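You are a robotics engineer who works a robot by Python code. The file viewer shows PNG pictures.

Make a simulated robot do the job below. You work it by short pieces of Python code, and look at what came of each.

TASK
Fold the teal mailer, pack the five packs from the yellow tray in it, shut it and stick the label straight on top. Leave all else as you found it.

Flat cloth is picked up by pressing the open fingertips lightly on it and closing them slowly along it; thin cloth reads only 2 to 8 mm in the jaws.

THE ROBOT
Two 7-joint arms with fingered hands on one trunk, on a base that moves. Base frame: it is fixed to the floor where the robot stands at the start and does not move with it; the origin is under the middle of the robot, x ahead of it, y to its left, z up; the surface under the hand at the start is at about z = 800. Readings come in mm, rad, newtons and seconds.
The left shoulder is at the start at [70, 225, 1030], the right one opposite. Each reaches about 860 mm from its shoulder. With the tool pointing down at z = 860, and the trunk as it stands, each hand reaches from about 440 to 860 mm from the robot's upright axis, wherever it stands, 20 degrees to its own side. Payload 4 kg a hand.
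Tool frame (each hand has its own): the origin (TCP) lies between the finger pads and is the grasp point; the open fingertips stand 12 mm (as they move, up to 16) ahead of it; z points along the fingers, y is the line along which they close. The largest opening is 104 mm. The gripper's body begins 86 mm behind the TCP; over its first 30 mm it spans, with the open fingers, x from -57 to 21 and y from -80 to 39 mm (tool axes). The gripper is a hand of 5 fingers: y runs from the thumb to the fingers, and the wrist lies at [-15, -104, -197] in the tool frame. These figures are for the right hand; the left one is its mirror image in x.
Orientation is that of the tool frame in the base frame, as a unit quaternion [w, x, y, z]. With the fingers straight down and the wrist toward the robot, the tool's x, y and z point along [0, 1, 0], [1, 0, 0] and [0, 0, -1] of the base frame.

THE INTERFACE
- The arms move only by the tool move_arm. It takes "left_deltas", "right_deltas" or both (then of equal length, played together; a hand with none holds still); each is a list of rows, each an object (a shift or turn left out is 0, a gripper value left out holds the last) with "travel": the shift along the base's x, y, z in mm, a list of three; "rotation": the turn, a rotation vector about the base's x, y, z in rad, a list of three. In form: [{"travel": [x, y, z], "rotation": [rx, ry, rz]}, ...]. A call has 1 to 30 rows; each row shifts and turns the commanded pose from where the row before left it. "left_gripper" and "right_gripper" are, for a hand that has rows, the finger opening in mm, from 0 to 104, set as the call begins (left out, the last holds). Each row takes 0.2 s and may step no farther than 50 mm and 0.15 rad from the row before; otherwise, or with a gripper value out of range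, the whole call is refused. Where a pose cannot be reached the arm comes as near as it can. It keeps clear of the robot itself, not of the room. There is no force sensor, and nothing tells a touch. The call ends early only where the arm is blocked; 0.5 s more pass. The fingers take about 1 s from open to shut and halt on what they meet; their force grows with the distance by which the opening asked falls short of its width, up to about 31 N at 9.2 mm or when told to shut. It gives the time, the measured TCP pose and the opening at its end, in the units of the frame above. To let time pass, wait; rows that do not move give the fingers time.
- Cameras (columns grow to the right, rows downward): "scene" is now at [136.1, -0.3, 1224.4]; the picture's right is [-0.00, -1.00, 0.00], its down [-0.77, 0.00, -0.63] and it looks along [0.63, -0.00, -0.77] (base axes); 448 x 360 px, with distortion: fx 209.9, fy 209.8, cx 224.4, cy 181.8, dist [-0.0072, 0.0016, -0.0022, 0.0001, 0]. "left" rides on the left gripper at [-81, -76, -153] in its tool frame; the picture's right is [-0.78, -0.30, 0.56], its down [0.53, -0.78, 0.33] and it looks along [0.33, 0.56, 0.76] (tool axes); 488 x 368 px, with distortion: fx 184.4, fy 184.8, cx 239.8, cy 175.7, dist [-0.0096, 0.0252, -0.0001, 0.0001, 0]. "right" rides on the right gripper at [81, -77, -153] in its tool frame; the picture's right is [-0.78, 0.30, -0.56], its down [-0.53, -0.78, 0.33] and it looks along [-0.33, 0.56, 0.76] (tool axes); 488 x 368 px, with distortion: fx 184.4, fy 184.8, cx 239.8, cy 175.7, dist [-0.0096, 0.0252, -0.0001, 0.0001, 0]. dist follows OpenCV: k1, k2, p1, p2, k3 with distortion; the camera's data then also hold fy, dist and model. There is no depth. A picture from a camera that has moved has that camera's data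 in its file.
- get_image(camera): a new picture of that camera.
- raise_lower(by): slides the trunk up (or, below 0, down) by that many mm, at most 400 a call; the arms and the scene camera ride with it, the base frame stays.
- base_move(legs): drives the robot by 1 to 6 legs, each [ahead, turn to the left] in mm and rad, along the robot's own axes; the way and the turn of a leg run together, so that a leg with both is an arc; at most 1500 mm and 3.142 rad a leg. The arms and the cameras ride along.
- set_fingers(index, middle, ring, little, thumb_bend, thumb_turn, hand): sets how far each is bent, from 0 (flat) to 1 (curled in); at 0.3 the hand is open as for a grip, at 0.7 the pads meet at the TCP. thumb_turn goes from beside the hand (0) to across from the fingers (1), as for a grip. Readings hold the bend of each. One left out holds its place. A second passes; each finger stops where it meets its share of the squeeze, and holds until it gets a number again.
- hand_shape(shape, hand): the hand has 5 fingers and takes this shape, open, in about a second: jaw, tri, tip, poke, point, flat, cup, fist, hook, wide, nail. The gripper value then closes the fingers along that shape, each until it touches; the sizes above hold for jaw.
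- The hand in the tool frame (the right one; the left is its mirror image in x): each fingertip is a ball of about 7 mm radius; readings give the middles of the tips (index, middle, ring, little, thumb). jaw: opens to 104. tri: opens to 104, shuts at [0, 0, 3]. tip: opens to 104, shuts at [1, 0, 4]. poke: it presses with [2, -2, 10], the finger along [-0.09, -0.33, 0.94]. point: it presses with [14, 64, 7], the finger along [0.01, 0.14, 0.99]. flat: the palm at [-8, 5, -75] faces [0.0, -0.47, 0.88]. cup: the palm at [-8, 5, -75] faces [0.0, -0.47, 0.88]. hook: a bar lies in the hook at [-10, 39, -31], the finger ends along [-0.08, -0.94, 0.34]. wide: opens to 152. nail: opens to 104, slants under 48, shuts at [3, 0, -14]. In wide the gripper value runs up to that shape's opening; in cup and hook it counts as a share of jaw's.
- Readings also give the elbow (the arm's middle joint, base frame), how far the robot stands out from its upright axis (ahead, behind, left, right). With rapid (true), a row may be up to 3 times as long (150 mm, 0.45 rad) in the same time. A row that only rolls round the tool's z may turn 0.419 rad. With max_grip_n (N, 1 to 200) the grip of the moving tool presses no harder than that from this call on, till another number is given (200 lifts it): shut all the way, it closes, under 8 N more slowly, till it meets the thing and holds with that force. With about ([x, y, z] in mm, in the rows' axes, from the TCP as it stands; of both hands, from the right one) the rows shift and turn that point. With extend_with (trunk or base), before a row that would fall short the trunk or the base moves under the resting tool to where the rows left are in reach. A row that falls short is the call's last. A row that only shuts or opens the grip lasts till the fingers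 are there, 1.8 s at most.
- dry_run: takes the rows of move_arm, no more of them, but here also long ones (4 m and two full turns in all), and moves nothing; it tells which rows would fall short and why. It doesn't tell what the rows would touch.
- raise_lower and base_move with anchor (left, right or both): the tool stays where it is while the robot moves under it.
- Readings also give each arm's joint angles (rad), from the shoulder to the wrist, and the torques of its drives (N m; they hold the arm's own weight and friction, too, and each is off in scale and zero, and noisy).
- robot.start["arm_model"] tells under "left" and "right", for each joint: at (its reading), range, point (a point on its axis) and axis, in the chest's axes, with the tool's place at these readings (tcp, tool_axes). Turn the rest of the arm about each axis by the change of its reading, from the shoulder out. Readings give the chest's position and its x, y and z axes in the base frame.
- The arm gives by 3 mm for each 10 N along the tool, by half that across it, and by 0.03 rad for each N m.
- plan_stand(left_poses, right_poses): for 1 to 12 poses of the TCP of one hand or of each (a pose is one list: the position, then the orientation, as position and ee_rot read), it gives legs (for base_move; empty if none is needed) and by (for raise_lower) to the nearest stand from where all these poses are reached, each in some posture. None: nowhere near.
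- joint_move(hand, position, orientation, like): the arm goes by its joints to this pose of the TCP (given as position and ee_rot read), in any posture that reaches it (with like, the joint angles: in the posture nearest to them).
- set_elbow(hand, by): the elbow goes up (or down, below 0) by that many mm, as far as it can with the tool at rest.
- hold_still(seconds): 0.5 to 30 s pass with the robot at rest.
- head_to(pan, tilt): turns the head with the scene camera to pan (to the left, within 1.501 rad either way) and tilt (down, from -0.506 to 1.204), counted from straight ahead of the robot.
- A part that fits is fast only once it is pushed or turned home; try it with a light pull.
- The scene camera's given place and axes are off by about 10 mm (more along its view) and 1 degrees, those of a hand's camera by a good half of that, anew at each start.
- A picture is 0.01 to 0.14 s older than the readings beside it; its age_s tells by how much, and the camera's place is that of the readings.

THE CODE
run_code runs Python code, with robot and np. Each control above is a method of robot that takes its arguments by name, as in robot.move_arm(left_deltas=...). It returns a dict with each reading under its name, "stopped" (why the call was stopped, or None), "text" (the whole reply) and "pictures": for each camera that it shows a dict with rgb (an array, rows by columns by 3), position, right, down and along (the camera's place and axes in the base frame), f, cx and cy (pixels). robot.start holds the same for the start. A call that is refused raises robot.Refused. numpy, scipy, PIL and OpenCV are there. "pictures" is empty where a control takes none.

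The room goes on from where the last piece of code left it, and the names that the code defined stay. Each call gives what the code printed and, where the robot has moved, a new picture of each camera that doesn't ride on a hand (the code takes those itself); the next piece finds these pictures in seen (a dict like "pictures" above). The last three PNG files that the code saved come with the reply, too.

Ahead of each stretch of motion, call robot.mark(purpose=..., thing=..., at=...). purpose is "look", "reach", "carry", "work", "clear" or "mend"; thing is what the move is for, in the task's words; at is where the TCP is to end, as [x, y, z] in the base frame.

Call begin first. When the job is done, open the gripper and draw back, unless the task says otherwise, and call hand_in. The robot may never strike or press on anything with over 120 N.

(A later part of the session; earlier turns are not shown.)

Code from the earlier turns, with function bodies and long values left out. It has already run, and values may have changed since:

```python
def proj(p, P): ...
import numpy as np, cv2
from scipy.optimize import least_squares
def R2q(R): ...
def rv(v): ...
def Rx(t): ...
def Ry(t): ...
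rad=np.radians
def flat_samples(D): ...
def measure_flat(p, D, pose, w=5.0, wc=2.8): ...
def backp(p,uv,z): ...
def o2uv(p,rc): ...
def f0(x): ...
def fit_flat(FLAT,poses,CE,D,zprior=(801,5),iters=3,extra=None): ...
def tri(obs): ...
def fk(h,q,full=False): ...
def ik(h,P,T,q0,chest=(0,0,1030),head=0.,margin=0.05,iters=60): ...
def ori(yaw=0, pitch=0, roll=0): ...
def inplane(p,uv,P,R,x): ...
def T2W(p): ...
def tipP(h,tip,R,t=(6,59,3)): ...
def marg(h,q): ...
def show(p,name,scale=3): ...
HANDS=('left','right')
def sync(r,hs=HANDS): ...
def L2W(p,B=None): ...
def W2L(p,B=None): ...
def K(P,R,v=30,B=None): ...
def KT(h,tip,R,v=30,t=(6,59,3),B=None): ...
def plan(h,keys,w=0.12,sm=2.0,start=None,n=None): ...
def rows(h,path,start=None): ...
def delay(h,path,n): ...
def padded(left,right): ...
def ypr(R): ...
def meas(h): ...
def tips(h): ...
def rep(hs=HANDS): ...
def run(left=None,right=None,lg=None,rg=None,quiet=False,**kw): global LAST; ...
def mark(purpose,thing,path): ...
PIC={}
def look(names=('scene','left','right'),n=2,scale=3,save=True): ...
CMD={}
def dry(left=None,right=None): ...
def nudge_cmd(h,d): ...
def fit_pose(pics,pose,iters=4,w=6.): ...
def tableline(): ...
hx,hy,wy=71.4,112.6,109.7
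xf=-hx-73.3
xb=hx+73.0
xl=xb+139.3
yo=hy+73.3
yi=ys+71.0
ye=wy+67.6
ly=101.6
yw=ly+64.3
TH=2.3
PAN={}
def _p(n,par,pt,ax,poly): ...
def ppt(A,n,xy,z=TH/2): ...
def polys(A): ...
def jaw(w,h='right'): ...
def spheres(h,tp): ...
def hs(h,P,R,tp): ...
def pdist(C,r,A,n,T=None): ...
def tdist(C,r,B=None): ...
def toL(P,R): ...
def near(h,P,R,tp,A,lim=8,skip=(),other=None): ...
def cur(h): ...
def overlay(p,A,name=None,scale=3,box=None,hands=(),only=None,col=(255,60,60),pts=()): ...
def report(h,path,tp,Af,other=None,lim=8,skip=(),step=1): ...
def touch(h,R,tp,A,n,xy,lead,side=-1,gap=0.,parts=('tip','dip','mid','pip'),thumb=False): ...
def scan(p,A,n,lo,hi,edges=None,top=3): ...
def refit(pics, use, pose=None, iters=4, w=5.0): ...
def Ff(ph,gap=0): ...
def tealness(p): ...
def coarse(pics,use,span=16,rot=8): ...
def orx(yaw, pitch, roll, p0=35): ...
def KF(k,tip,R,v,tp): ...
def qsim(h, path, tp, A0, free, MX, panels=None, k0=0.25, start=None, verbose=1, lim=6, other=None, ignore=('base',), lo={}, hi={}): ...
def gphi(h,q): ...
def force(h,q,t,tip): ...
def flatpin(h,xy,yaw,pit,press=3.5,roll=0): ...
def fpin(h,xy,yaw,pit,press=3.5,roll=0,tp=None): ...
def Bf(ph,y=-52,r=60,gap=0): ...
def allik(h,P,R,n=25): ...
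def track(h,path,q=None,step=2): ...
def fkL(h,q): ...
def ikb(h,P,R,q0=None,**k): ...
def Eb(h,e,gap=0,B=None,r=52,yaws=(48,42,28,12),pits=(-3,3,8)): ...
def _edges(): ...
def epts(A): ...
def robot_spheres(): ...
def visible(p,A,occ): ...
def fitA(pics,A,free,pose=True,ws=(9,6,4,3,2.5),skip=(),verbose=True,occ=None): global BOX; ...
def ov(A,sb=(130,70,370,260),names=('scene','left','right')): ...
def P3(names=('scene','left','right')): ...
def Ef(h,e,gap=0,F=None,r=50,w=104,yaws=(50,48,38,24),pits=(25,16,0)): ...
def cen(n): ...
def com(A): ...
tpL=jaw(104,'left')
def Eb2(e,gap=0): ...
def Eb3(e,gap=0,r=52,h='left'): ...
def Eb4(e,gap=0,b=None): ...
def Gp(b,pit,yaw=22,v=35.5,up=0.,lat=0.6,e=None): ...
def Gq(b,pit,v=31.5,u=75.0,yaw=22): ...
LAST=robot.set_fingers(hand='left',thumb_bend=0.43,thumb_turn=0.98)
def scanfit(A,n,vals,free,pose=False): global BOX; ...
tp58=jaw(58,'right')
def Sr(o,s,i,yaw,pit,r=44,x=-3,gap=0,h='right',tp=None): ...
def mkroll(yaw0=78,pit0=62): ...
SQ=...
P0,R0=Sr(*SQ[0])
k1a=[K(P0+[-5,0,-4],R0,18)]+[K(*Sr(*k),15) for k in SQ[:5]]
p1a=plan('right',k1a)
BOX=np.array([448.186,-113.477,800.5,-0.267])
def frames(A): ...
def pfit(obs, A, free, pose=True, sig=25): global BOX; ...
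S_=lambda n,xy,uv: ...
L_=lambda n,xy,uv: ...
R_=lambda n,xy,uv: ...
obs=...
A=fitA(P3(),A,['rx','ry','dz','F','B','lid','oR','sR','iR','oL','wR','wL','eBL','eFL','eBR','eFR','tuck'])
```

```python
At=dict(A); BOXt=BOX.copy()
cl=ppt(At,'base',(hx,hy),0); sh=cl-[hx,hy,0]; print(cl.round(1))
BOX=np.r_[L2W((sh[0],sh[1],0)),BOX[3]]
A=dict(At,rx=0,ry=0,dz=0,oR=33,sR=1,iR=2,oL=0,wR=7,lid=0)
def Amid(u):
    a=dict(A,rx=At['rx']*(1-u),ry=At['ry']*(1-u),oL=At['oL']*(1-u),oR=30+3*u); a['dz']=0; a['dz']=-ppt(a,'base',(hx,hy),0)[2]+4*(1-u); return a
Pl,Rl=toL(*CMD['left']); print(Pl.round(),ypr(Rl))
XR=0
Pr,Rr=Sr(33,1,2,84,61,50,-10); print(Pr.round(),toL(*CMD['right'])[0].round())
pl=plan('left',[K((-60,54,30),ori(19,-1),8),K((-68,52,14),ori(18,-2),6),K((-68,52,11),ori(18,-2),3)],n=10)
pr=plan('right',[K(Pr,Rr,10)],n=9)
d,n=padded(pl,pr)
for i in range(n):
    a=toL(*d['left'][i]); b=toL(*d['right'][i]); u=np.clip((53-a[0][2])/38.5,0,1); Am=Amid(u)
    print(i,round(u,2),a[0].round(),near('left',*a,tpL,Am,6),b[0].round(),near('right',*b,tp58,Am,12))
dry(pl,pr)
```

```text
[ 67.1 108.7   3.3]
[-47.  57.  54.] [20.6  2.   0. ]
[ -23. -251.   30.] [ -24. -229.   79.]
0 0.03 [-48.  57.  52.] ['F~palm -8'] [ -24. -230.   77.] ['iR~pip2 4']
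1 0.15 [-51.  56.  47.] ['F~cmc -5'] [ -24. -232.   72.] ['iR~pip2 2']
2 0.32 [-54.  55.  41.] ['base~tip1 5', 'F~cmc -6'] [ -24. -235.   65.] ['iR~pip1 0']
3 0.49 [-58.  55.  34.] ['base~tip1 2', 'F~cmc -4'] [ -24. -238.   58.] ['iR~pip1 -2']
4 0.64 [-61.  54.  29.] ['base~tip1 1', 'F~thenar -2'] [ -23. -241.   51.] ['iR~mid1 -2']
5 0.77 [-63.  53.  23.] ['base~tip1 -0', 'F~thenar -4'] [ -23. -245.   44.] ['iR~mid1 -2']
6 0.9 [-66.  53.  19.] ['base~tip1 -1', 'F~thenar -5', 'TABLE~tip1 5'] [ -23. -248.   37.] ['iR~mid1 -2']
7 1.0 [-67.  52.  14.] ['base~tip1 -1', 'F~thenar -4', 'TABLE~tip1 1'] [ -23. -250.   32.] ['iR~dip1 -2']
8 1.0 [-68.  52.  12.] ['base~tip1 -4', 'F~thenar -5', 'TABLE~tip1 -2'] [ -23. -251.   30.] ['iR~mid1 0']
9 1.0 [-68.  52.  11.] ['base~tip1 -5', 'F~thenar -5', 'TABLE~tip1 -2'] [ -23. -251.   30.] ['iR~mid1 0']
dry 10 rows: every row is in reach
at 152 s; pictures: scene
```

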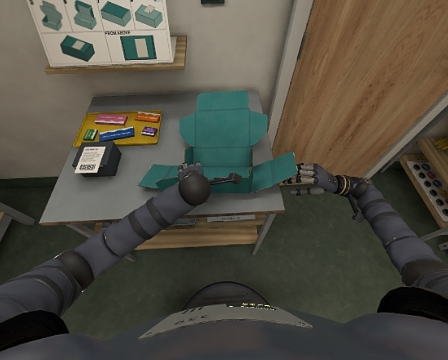

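```python
pl=plan('left',[K((-62,54,30),ori(19,-1),8),K((-73,52,16),ori(18,-2),6),K((-73,52,12.5),ori(18,-2),3)],n=10)
mark('mend','teal mailer, pressed flat again',pl)
LAST=robot.hand_shape(shape='jaw',hand='left')
if dry(pl,pr):
    run(pl,pr)
    look(save=False); A=fitA(P3(),A,['F','B','lid','oR','iR','oL','wR','wL','eBL','eFL','eBR','eFR','tuck']); ov(A,sb=(120,70,370,260)); print(BOX,com(A).round())
    for h in HANDS: print(h,near(h,*toL(*meas(h)),LAST[h+'_fingertips'],A,10))
```

```text
dry 10 rows: every row is in reach
t 154.8 stopped: None
  left at [-70.7  51.7  14.7] ypr [17.9 -1.   0.2] err [ 2.3 -0.3  2.2] rot [ 0.008 -0.016 -0.001] w 96.4
    q [0.367, 0.361, -1.011, 1.88, -0.079, -1.524, 1.185] tq [7.98, -0.25, 2.11, 4.77, 0.16, -0.06, -0.11] elbow [-368.  275.  171.]
  right at [ -24.  -250.3   29.1] ypr [84.1 61.1  0. ] err [-0.8  0.6 -1.1] rot [0.002 0.001 0.001] w 57.7
    q [0.213, 0.555, -0.229, 0.876, 2.386, -1.593, -2.056] tq [10.22, 8.51, 1.72, 5.24, 1.14, -0.8, 0.06] elbow [-297. -446.  192.]
shift [11.8 -2.7  3.3] {'F': '70.1(0.2)', 'B': '51.1(0.7)', 'lid': '4.0(1.6)', 'oR': '34.8(0.6)', 'iR': '4.1(1.5)', 'oL': '1.9(0.5)', 'wR': '-3.8(2.8)', 'wL': '-2.2(1.9)', 'eBL': '85.8(0.6)', 'eFL': '-2.9(0.8)', 'eBR': '85.3(0.7)', 'eFR': '81.6(0.5)', 'tuck': '-7.4(3.1)'} n [433, 164, 144] rms 0.42
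[466.374 -87.099 800.5    -0.263] [53.  2. 57.]
left ['base~tip0 1', 'F~thenar 2', 'oL~tip2 9', 'TABLE~tip0 3']
right ['iR~mid1 3']
at 155 s; pictures: scene, scene.png, left.png, right.png
```

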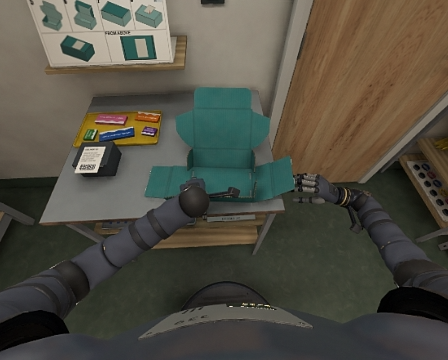

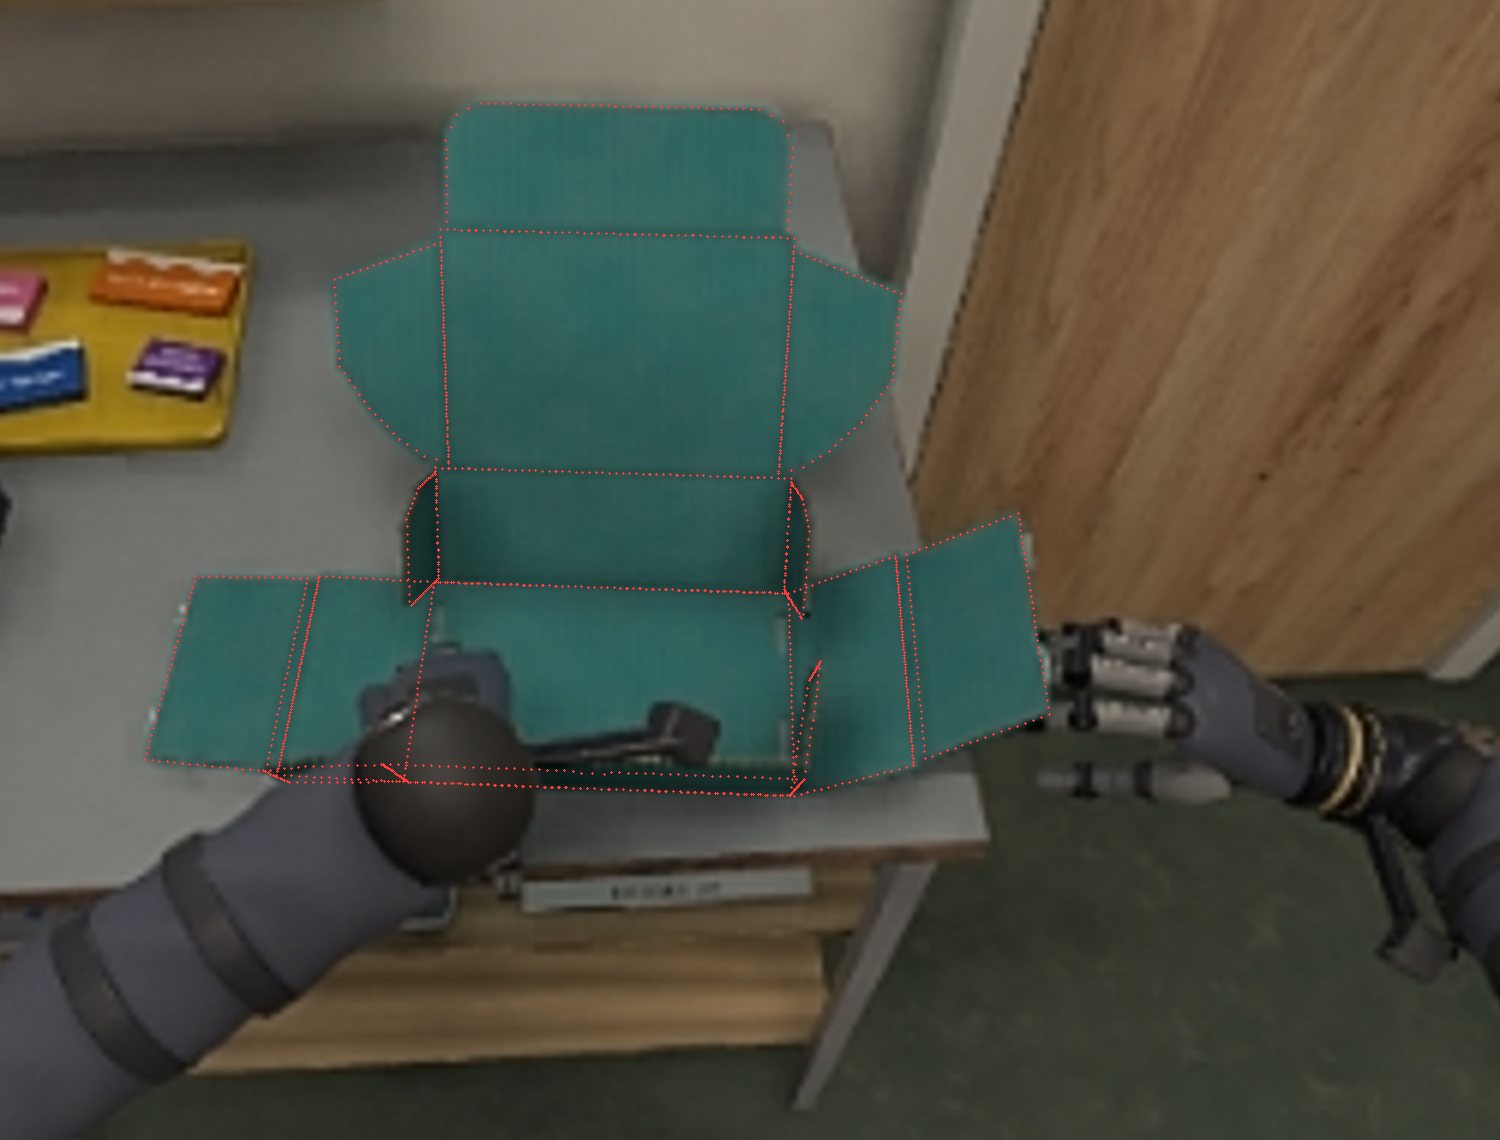

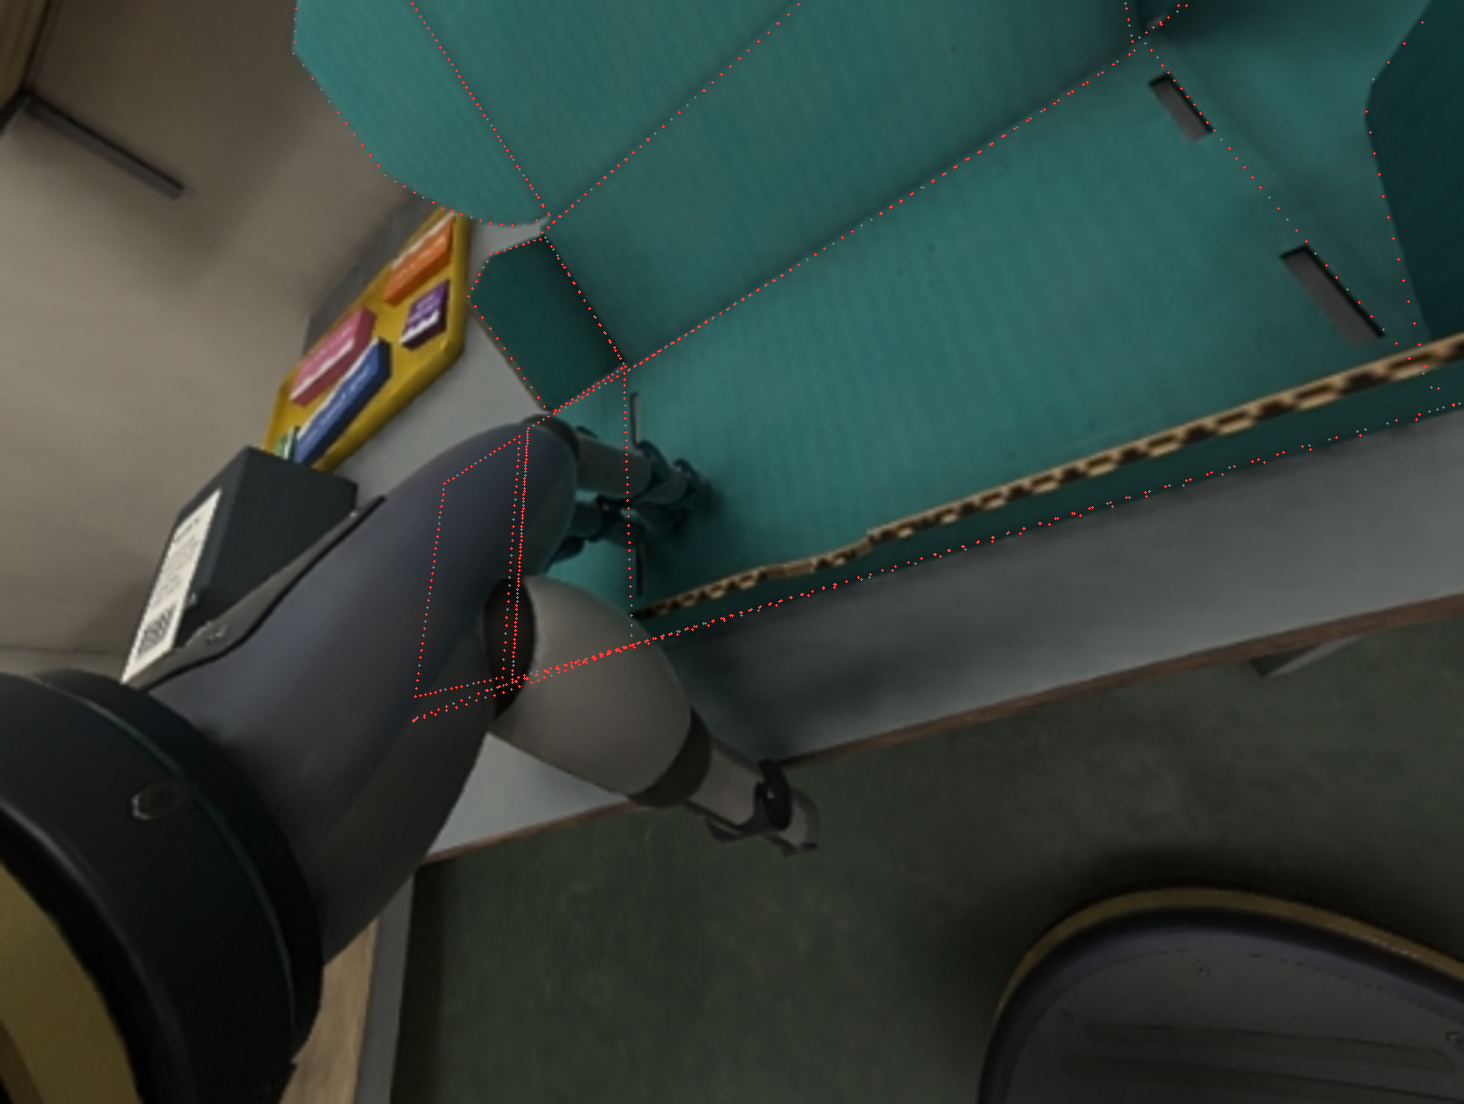

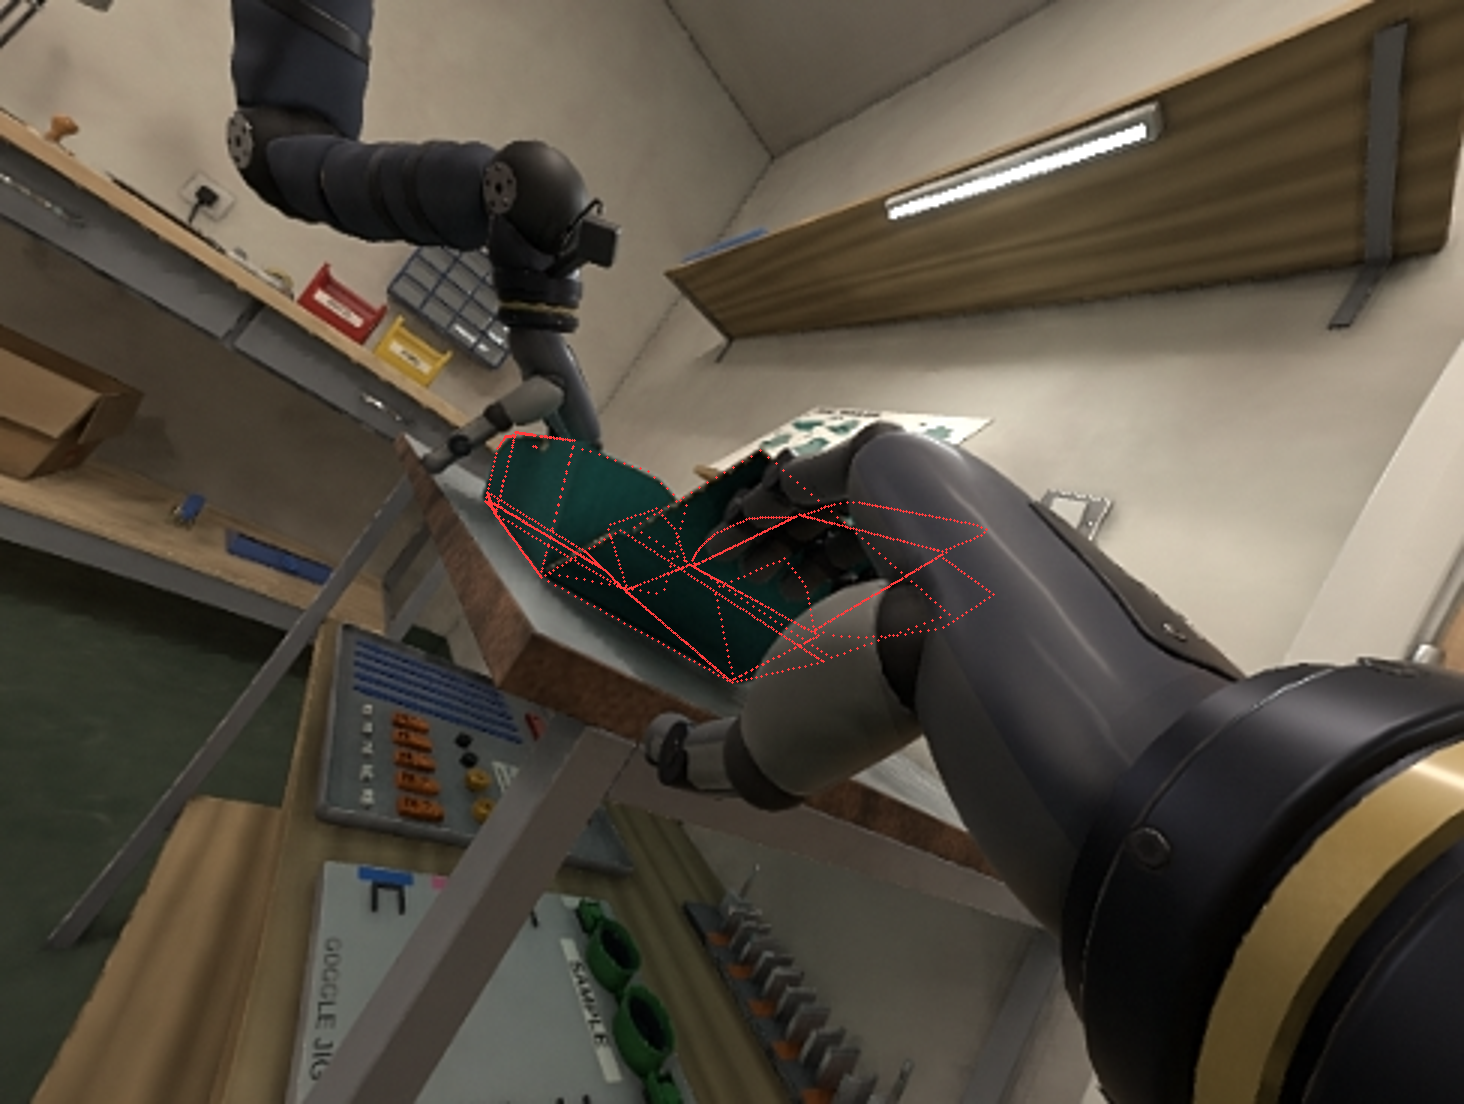

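```python
A=fitA(P3(),dict(A,F=77,eFL=-7,wR=7,tuck=0,lid=1,B=53),['F','B','lid','oR','iR','eBL','eFL','eBR','eFR'])
def pinchpose(Aa,n,xy,zdir,ydir_sign,h,z=TH/2):
    # TCP on panel n at flat xy; tool z along the flat direction zdir; fingers on the inner (+1) or outer (-1) face
    Rp,t=frames(Aa)[n]; zt=Rp@np.array([zdir[0],zdir[1],0.]); zt/=np.linalg.norm(zt); yt=Rp[:,2]*ydir_sign
    return Rp@np.array([xy[0],xy[1],z])+t, np.stack([np.cross(yt,zt),yt,zt],1)
def Pf(F,e): return pinchpose(dict(A,F=F,eFL=e),'eFL',(-hx-43,wy+29),(1,0),1,'left')
P0,R0=Pf(A['F'],A['eFL']); print(P0.round(),ypr(R0),toL(*CMD['left'])[0].round(),ypr(toL(*CMD['left'])[1]))
Pc,Rc=toL(*CMD['left'])
pa=plan('left',[K(Pc+[0,4,16],ori(14,3),10),K(P0+[0,-20,0],R0,25),K(P0,R0,12)])
for i,(P,R) in enumerate(pa): print(i,W2L(P).round(),near('left',*toL(P,R),jaw(60,'left'),A,10))
pb=plan('left',[K(*Pf(84,-8),6),K(*Pf(89,-16),6),K(*Pf(89,-28),6),K(*Pf(89,-41),6)],start=pa[-1],w=0.09); print(len(pa),len(pb),ypr(toL(*pb[-1])[1]),W2L(pb[-1][0]))
dry(pa+pb); track('left',pa+pb,step=4)
print(ppt(dict(A,F=85,eFL=-38),'eFL',(-hx-2.5,ye-4)),'table front edge',W2L(T2W([0,350,0])),W2L(T2W([0,450,0])))
```

```text
shift [-0.2 -0.2  0.1] {'F': '76.7(0.2)', 'B': '50.7(0.6)', 'lid': '4.0(1.1)', 'oR': '34.9(0.6)', 'iR': '4.2(1.6)', 'eBL': '85.9(0.6)', 'eFL': '-6.8(0.6)', 'eBR': '85.4(0.8)', 'eFR': '78.9(0.6)'} n [397, 166, 137] rms 0.4
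[-85. 138.  42.] [ 6.6 13.2 -1.6] [-81.  60.  12.] [14.6 -2.   0. ]
0 [-81.  61.  15.] ['base~tip1 1', 'F~palm 9', 'TABLE~tip1 3']
1 [-81.  63.  21.] ['base~tip1 8']
2 [-82.  73.  29.] []
3 [-83.  91.  35.] []
4 [-84. 112.  40.] []
5 [-85. 127.  42.] []
6 [-85. 135.  42.] []
7 [-85. 138.  42.] []
8 10 [41.   0.8 -0.7] [-91.173 131.587  43.811]
dry 18 rows: every row is in reach
0 [ 0.35  0.36 -0.99  1.88 -0.08 -1.52  1.17] 0.0 0.49 [-366.  296.  174.]
4 [ 0.2   0.56 -0.91  2.07 -0.24 -1.28  1.12] 0.0 0.45 [-422.  352.  185.]
8 [ 0.15  0.61 -0.82  2.09 -0.19 -1.21  1.07] 0.0 0.42 [-439.  367.  192.]
12 [ 0.21  0.45 -0.75  2.03 -0.1  -1.53  1.07] 0.0 0.48 [-410.  323.  172.]
16 [ 0.08  0.15 -0.58  1.98 -0.43 -1.68  1.09] 0.0 0.33 [-436.  229.  140.]
[-110.625  159.817    0.228] table front edge [-126.999  127.95    -0.5  ] [-136.636  227.484   -0.5  ]
at 157 s; pictures: scene
```

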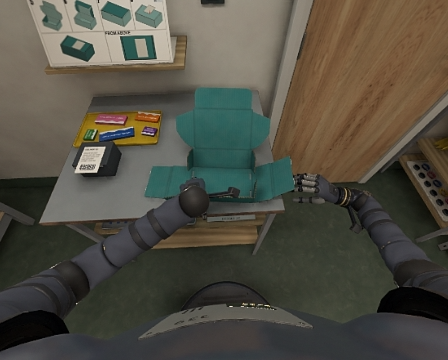

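```python
mark('reach','left front ear of the teal mailer',pa)
run(pa)
run([CMD['left']],lg=0,max_grip_n=15); print(LAST['left_fingertips'])
look(save=False); A=fitA(P3(),A,['F','B','oR','eFL','eFR'])
pb=plan('left',[K(*Pf(84,-8),6),K(*Pf(89,-16),6),K(*Pf(89,-28),6),K(*Pf(89,-41),6)],w=0.09); pb=[(P+[0,0,-1.0],R) for P,R in pb]
mark('work','front wall and left front ear of the teal mailer',pb)
run(pb)
look(save=False); A=fitA(P3(),dict(A,F=88,eFL=-40),['F','B','oR','eFL','eFR','eBL']); ov(A,sb=(120,70,370,260))
```

```text
t 159.7 stopped: None
  left at [-85.  137.9  43.3] ypr [ 6.7 13.3 -1.7] err [-0.4 -0.6  1.1] rot [-0.001 -0.002  0.002] w 96.5
    q [0.279, 0.709, -1.019, 2.1, -0.211, -1.23, 1.258] tq [9.14, 5.67, 5.31, 6.93, -0.95, 0.31, -0.11] elbow [-411.  396.  215.]
t 163.8 stopped: None
  left at [-85.1 138.1  43.2] ypr [ 6.8 13.3 -1.3] err [-0.5 -0.4  1. ] rot [ 0.004 -0.001  0.003] w 1.4
    q [0.278, 0.709, -1.019, 2.1, -0.211, -1.23, 1.258] tq [10.31, 5.85, 5.22, 6.73, -0.87, 0.45, -0.04] elbow [-411.  396.  215.]
[[-5.8, 2.5, 4.1], [10.4, 1.9, 4.1], [26.8, 2.1, 1.2], [43.3, 55.6, -18.9], [0.0, -13.1, 3.7]]
shift [-14.8  14.4   0.7] {'F': '94.0(0.5)', 'B': '39.9(0.2)', 'oR': '30.4(0.4)', 'eFL': '-5.8(14.6)', 'eFR': '75.1(1.0)'} n [360, 115, 18] rms 0.48
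t 166.6 stopped: None
  left at [-91.4 130.4  43.1] ypr [41.1  0.7 -0.5] err [-0.2 -1.2  0.3] rot [0.002 0.002 0.001] w 0.4
    q [0.295, 0.456, -0.916, 2.039, -0.155, -1.819, 1.497] tq [11.58, 1.92, 4.24, 5.98, -0.85, -0.06, -0.02] elbow [-367.  316.  181.]
shift [-8.6 27.5  1.4] {'F': '90.7(1.2)', 'B': '51.5(1.5)', 'oR': '27.0(0.5)', 'eFL': '-45.7(1.9)', 'eFR': '88.2(1.8)', 'eBL': '87.1(1.4)'} n [116, 22, 21] rms 0.72
at 167 s; pictures: scene, scene.png, left.png, right.png
```

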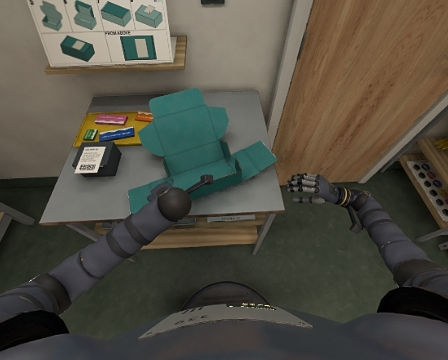

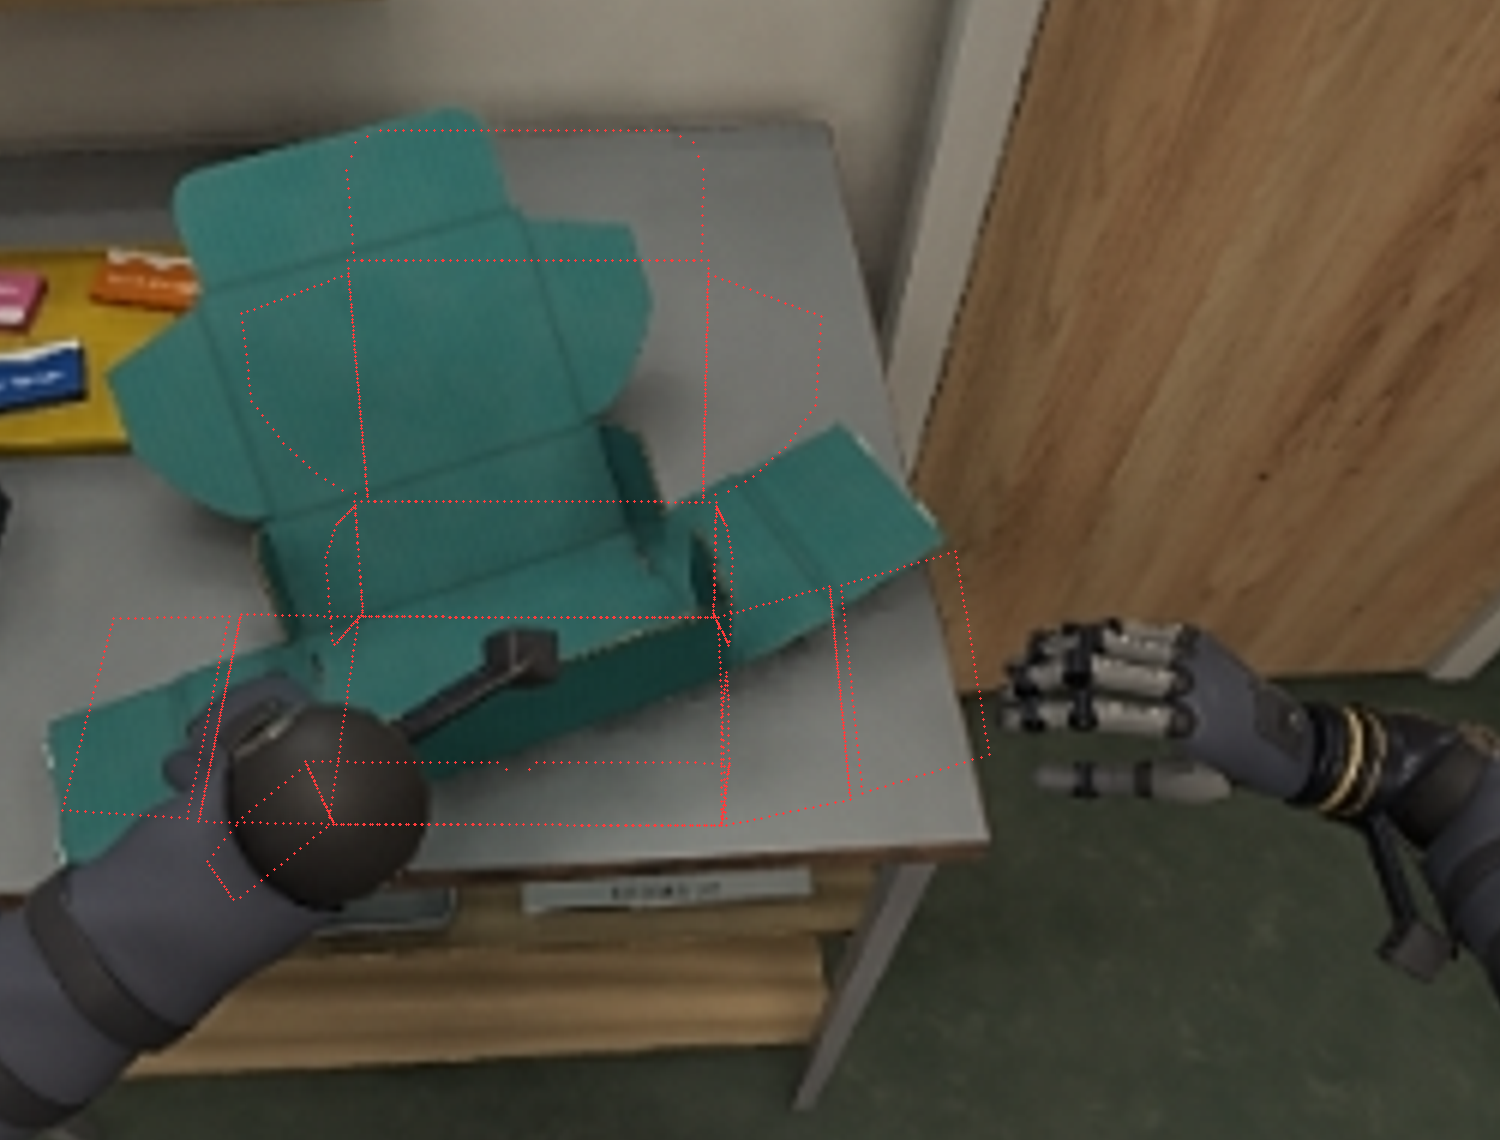

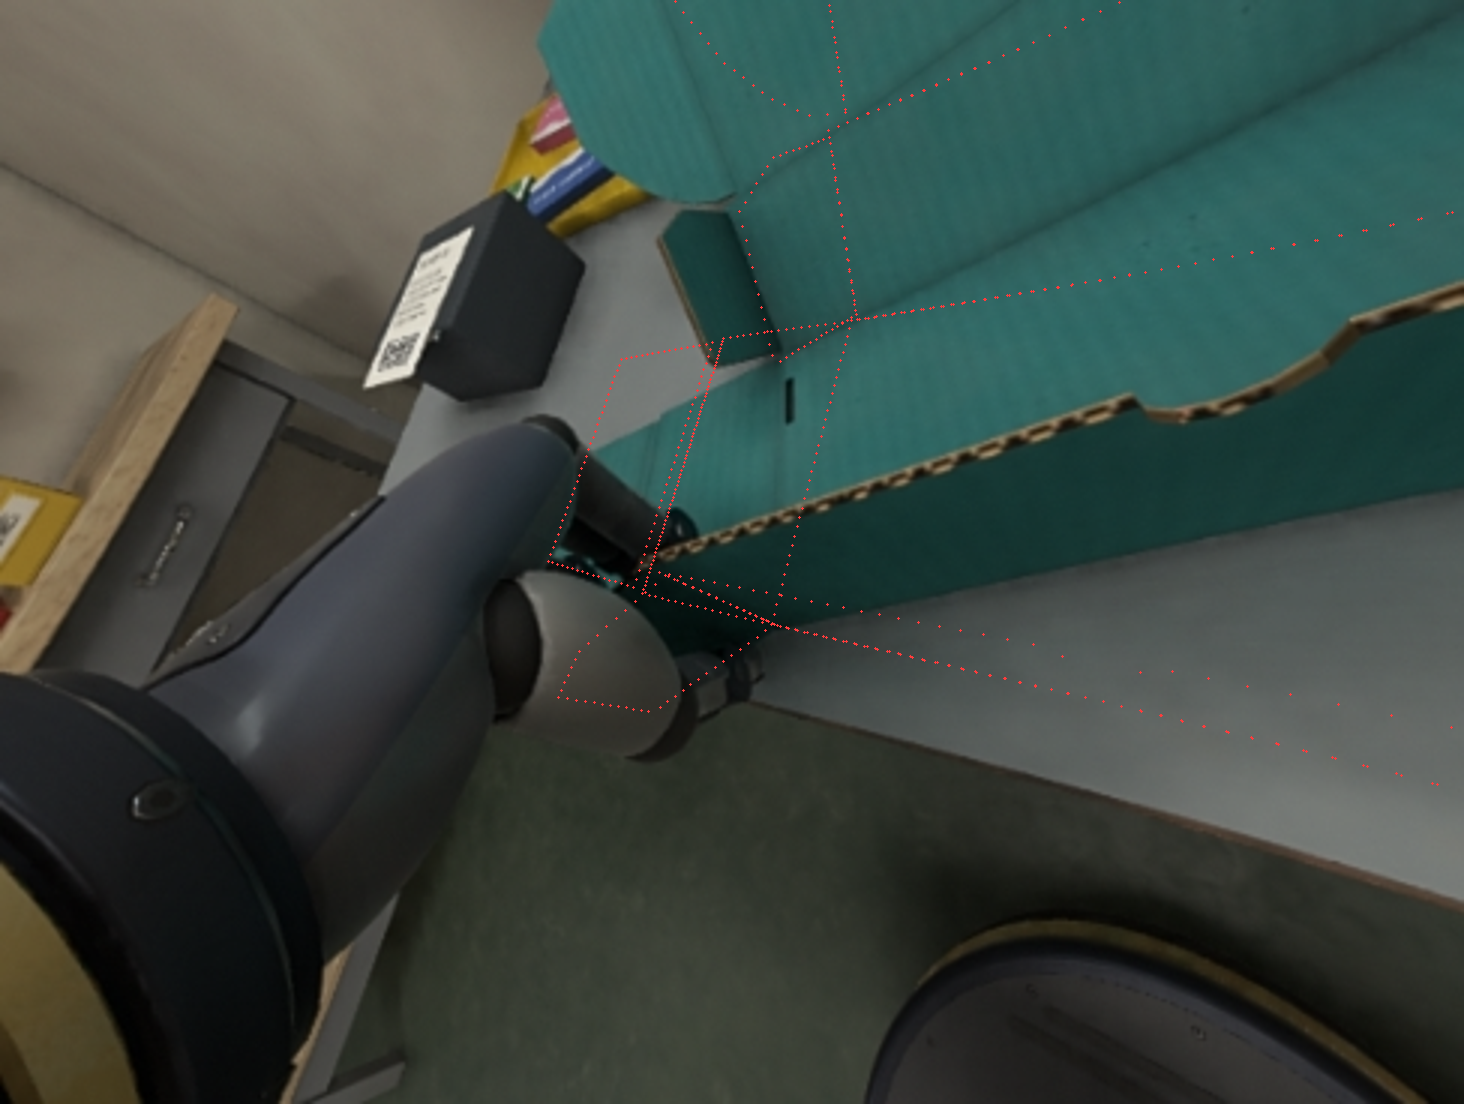

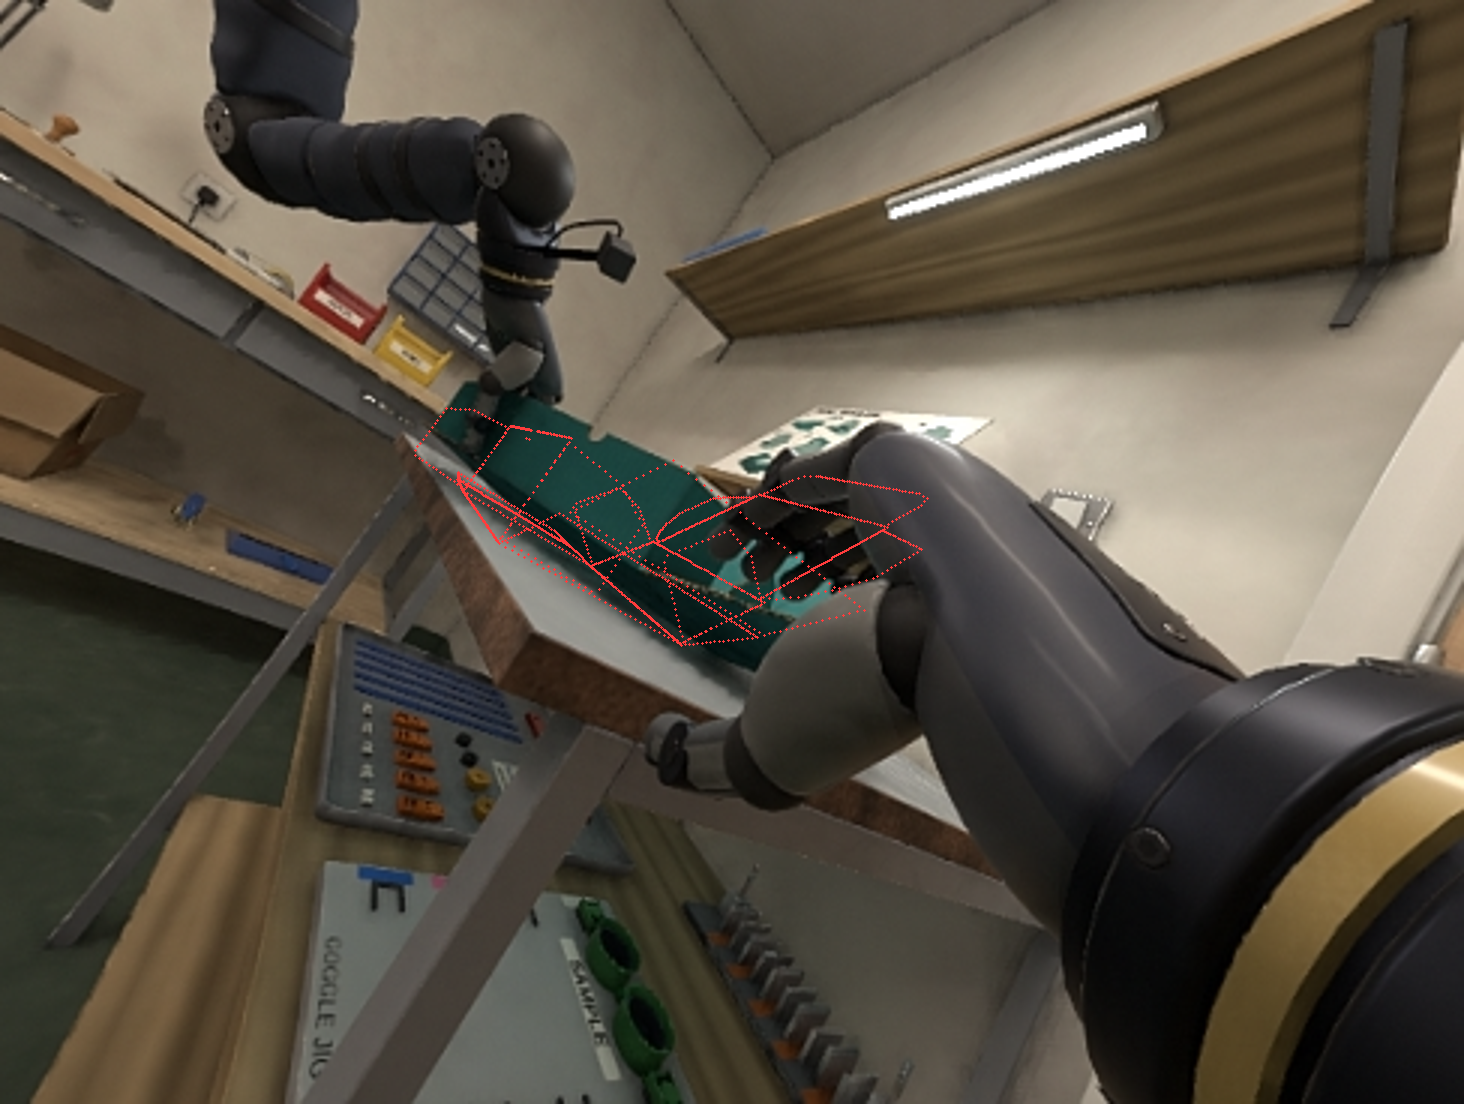

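```python
obs=[S_('lid',(xl,ly),(200,296)),S_('lid',(xl,-ly),(518,211)),S_('B',(xb,ly),(272,515)),S_('B',(xb,-ly),(588,422)),S_('base',(hx,wy),(305,643)),S_('base',(hx,-wy),(632,532)),S_('base',(-hx,-hy),(732,668)),S_('F',(xf,-wy),(727,611)),S_('iR',(66,-yi),(838,424)),S_('iR',(-66,-yi),(942,540)),S_('iL',(66,yi),(49,724)),S_('wR',(xb+110,-yw),(630,226)),S_('wL',(xb+110,yw),(108,378)),
L_('base',(hx,wy),(783,352)),L_('F',(xf,10),(1135,400)),L_('F',(xf,-10),(1352,321)),L_('eBL',(hx+55,ye),(660,240))]
A=pfit(obs,dict(A,F=78,B=52,oR=33,eFL=-15,eFR=80,eBL=85),['rx','ry','dz','F','B','lid','oR','oL','eBL'])
A=fitA(P3(),A,['rx','ry','dz','F','B','lid','oR','iR','oL','wR','wL','eBL','eFL','eBR','eFR','tuck']); ov(A,sb=(120,70,370,260))
print(BOX,{n:round(float(q[:,2].min()),1) for n,q in polys(A).items()}); print(com(A).round())
for h in HANDS: print(h,toL(*meas(h))[0].round(),ypr(toL(*meas(h))[1]),near(h,*toL(*meas(h)),LAST[h+'_fingertips'],A,14))
Rp,t=frames(A)['eFL']; print(LAST['left_fingertips'],((tips('left')-t)@Rp-[-hx,wy,TH/2]).round(1))
```

```text
shift [33.8 17.  22.4] {'rx': 0.0, 'ry': 14.0, 'dz': 18.6, 'F': 71.0, 'B': 58.2, 'lid': -10.7, 'oR': 10.6, 'oL': -0.2, 'eBL': 86.5} res [0.2 0.2 0.8 0.2 1.4 0.5 1.1 2.  0.6 1.4 0.4 0.3 0.8 1.1 1.2 1.2 0. ]
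shift [-1.7 -0.3  0.4] {'rx': '0.2(0.1)', 'ry': '11.4(0.1)', 'dz': '14.6(0.2)', 'F': '78.5(0.4)', 'B': '51.4(0.5)', 'lid': '1.7(1.6)', 'oR': '14.8(0.6)', 'iR': '-1.7(1.7)', 'oL': '1.3(0.3)', 'wR': '0.8(3.1)', 'wL': '-3.4(2.2)', 'eBL': '86.4(0.5)', 'eFL': '-19.5(0.9)', 'eBR': '85.5(0.8)', 'eFR': '83.3(0.8)', 'tuck': '-4.5(3.6)'} n [372, 127, 222] rms 0.39
[489.091 -32.341 800.5     0.172] {'base': 1.2, 'F': 29.6, 'B': 1.2, 'lid': 48.1, 'tuck': 140.6, 'eFL': 32.7, 'eBL': 3.5, 'wL': 50.7, 'oL': 1.9, 'sL': 4.1, 'iL': 4.3, 'eFR': 32.1, 'eBR': 2.8, 'wR': 50.1, 'oR': 1.2, 'sR': 19.8, 'iR': 21.7}
[64.  1. 56.]
left [-69. 125.  43.] [16.9  0.7 -0.5] ['base~tip0 4', 'F~tip0 3', 'eFL~tip4 -2', 'oL~tip0 2']
right [-180. -252.   29.] [55.8 61.1  0. ] []
[[-6.4, 1.3, 3.2], [10.5, 0.6, 2.2], [26.8, 0.0, -0.1], [42.4, 37.2, -11.2], [-1.0, -12.5, 1.6]] [[ -9.7   8.3   6.7]
 [-10.5  25.2   6.7]
 [-12.6  41.6   6.8]
 [-23.9  55.6  44.6]
 [-11.1  14.3  -6.9]]
at 167 s; pictures: scene.png, left.png, right.png
```

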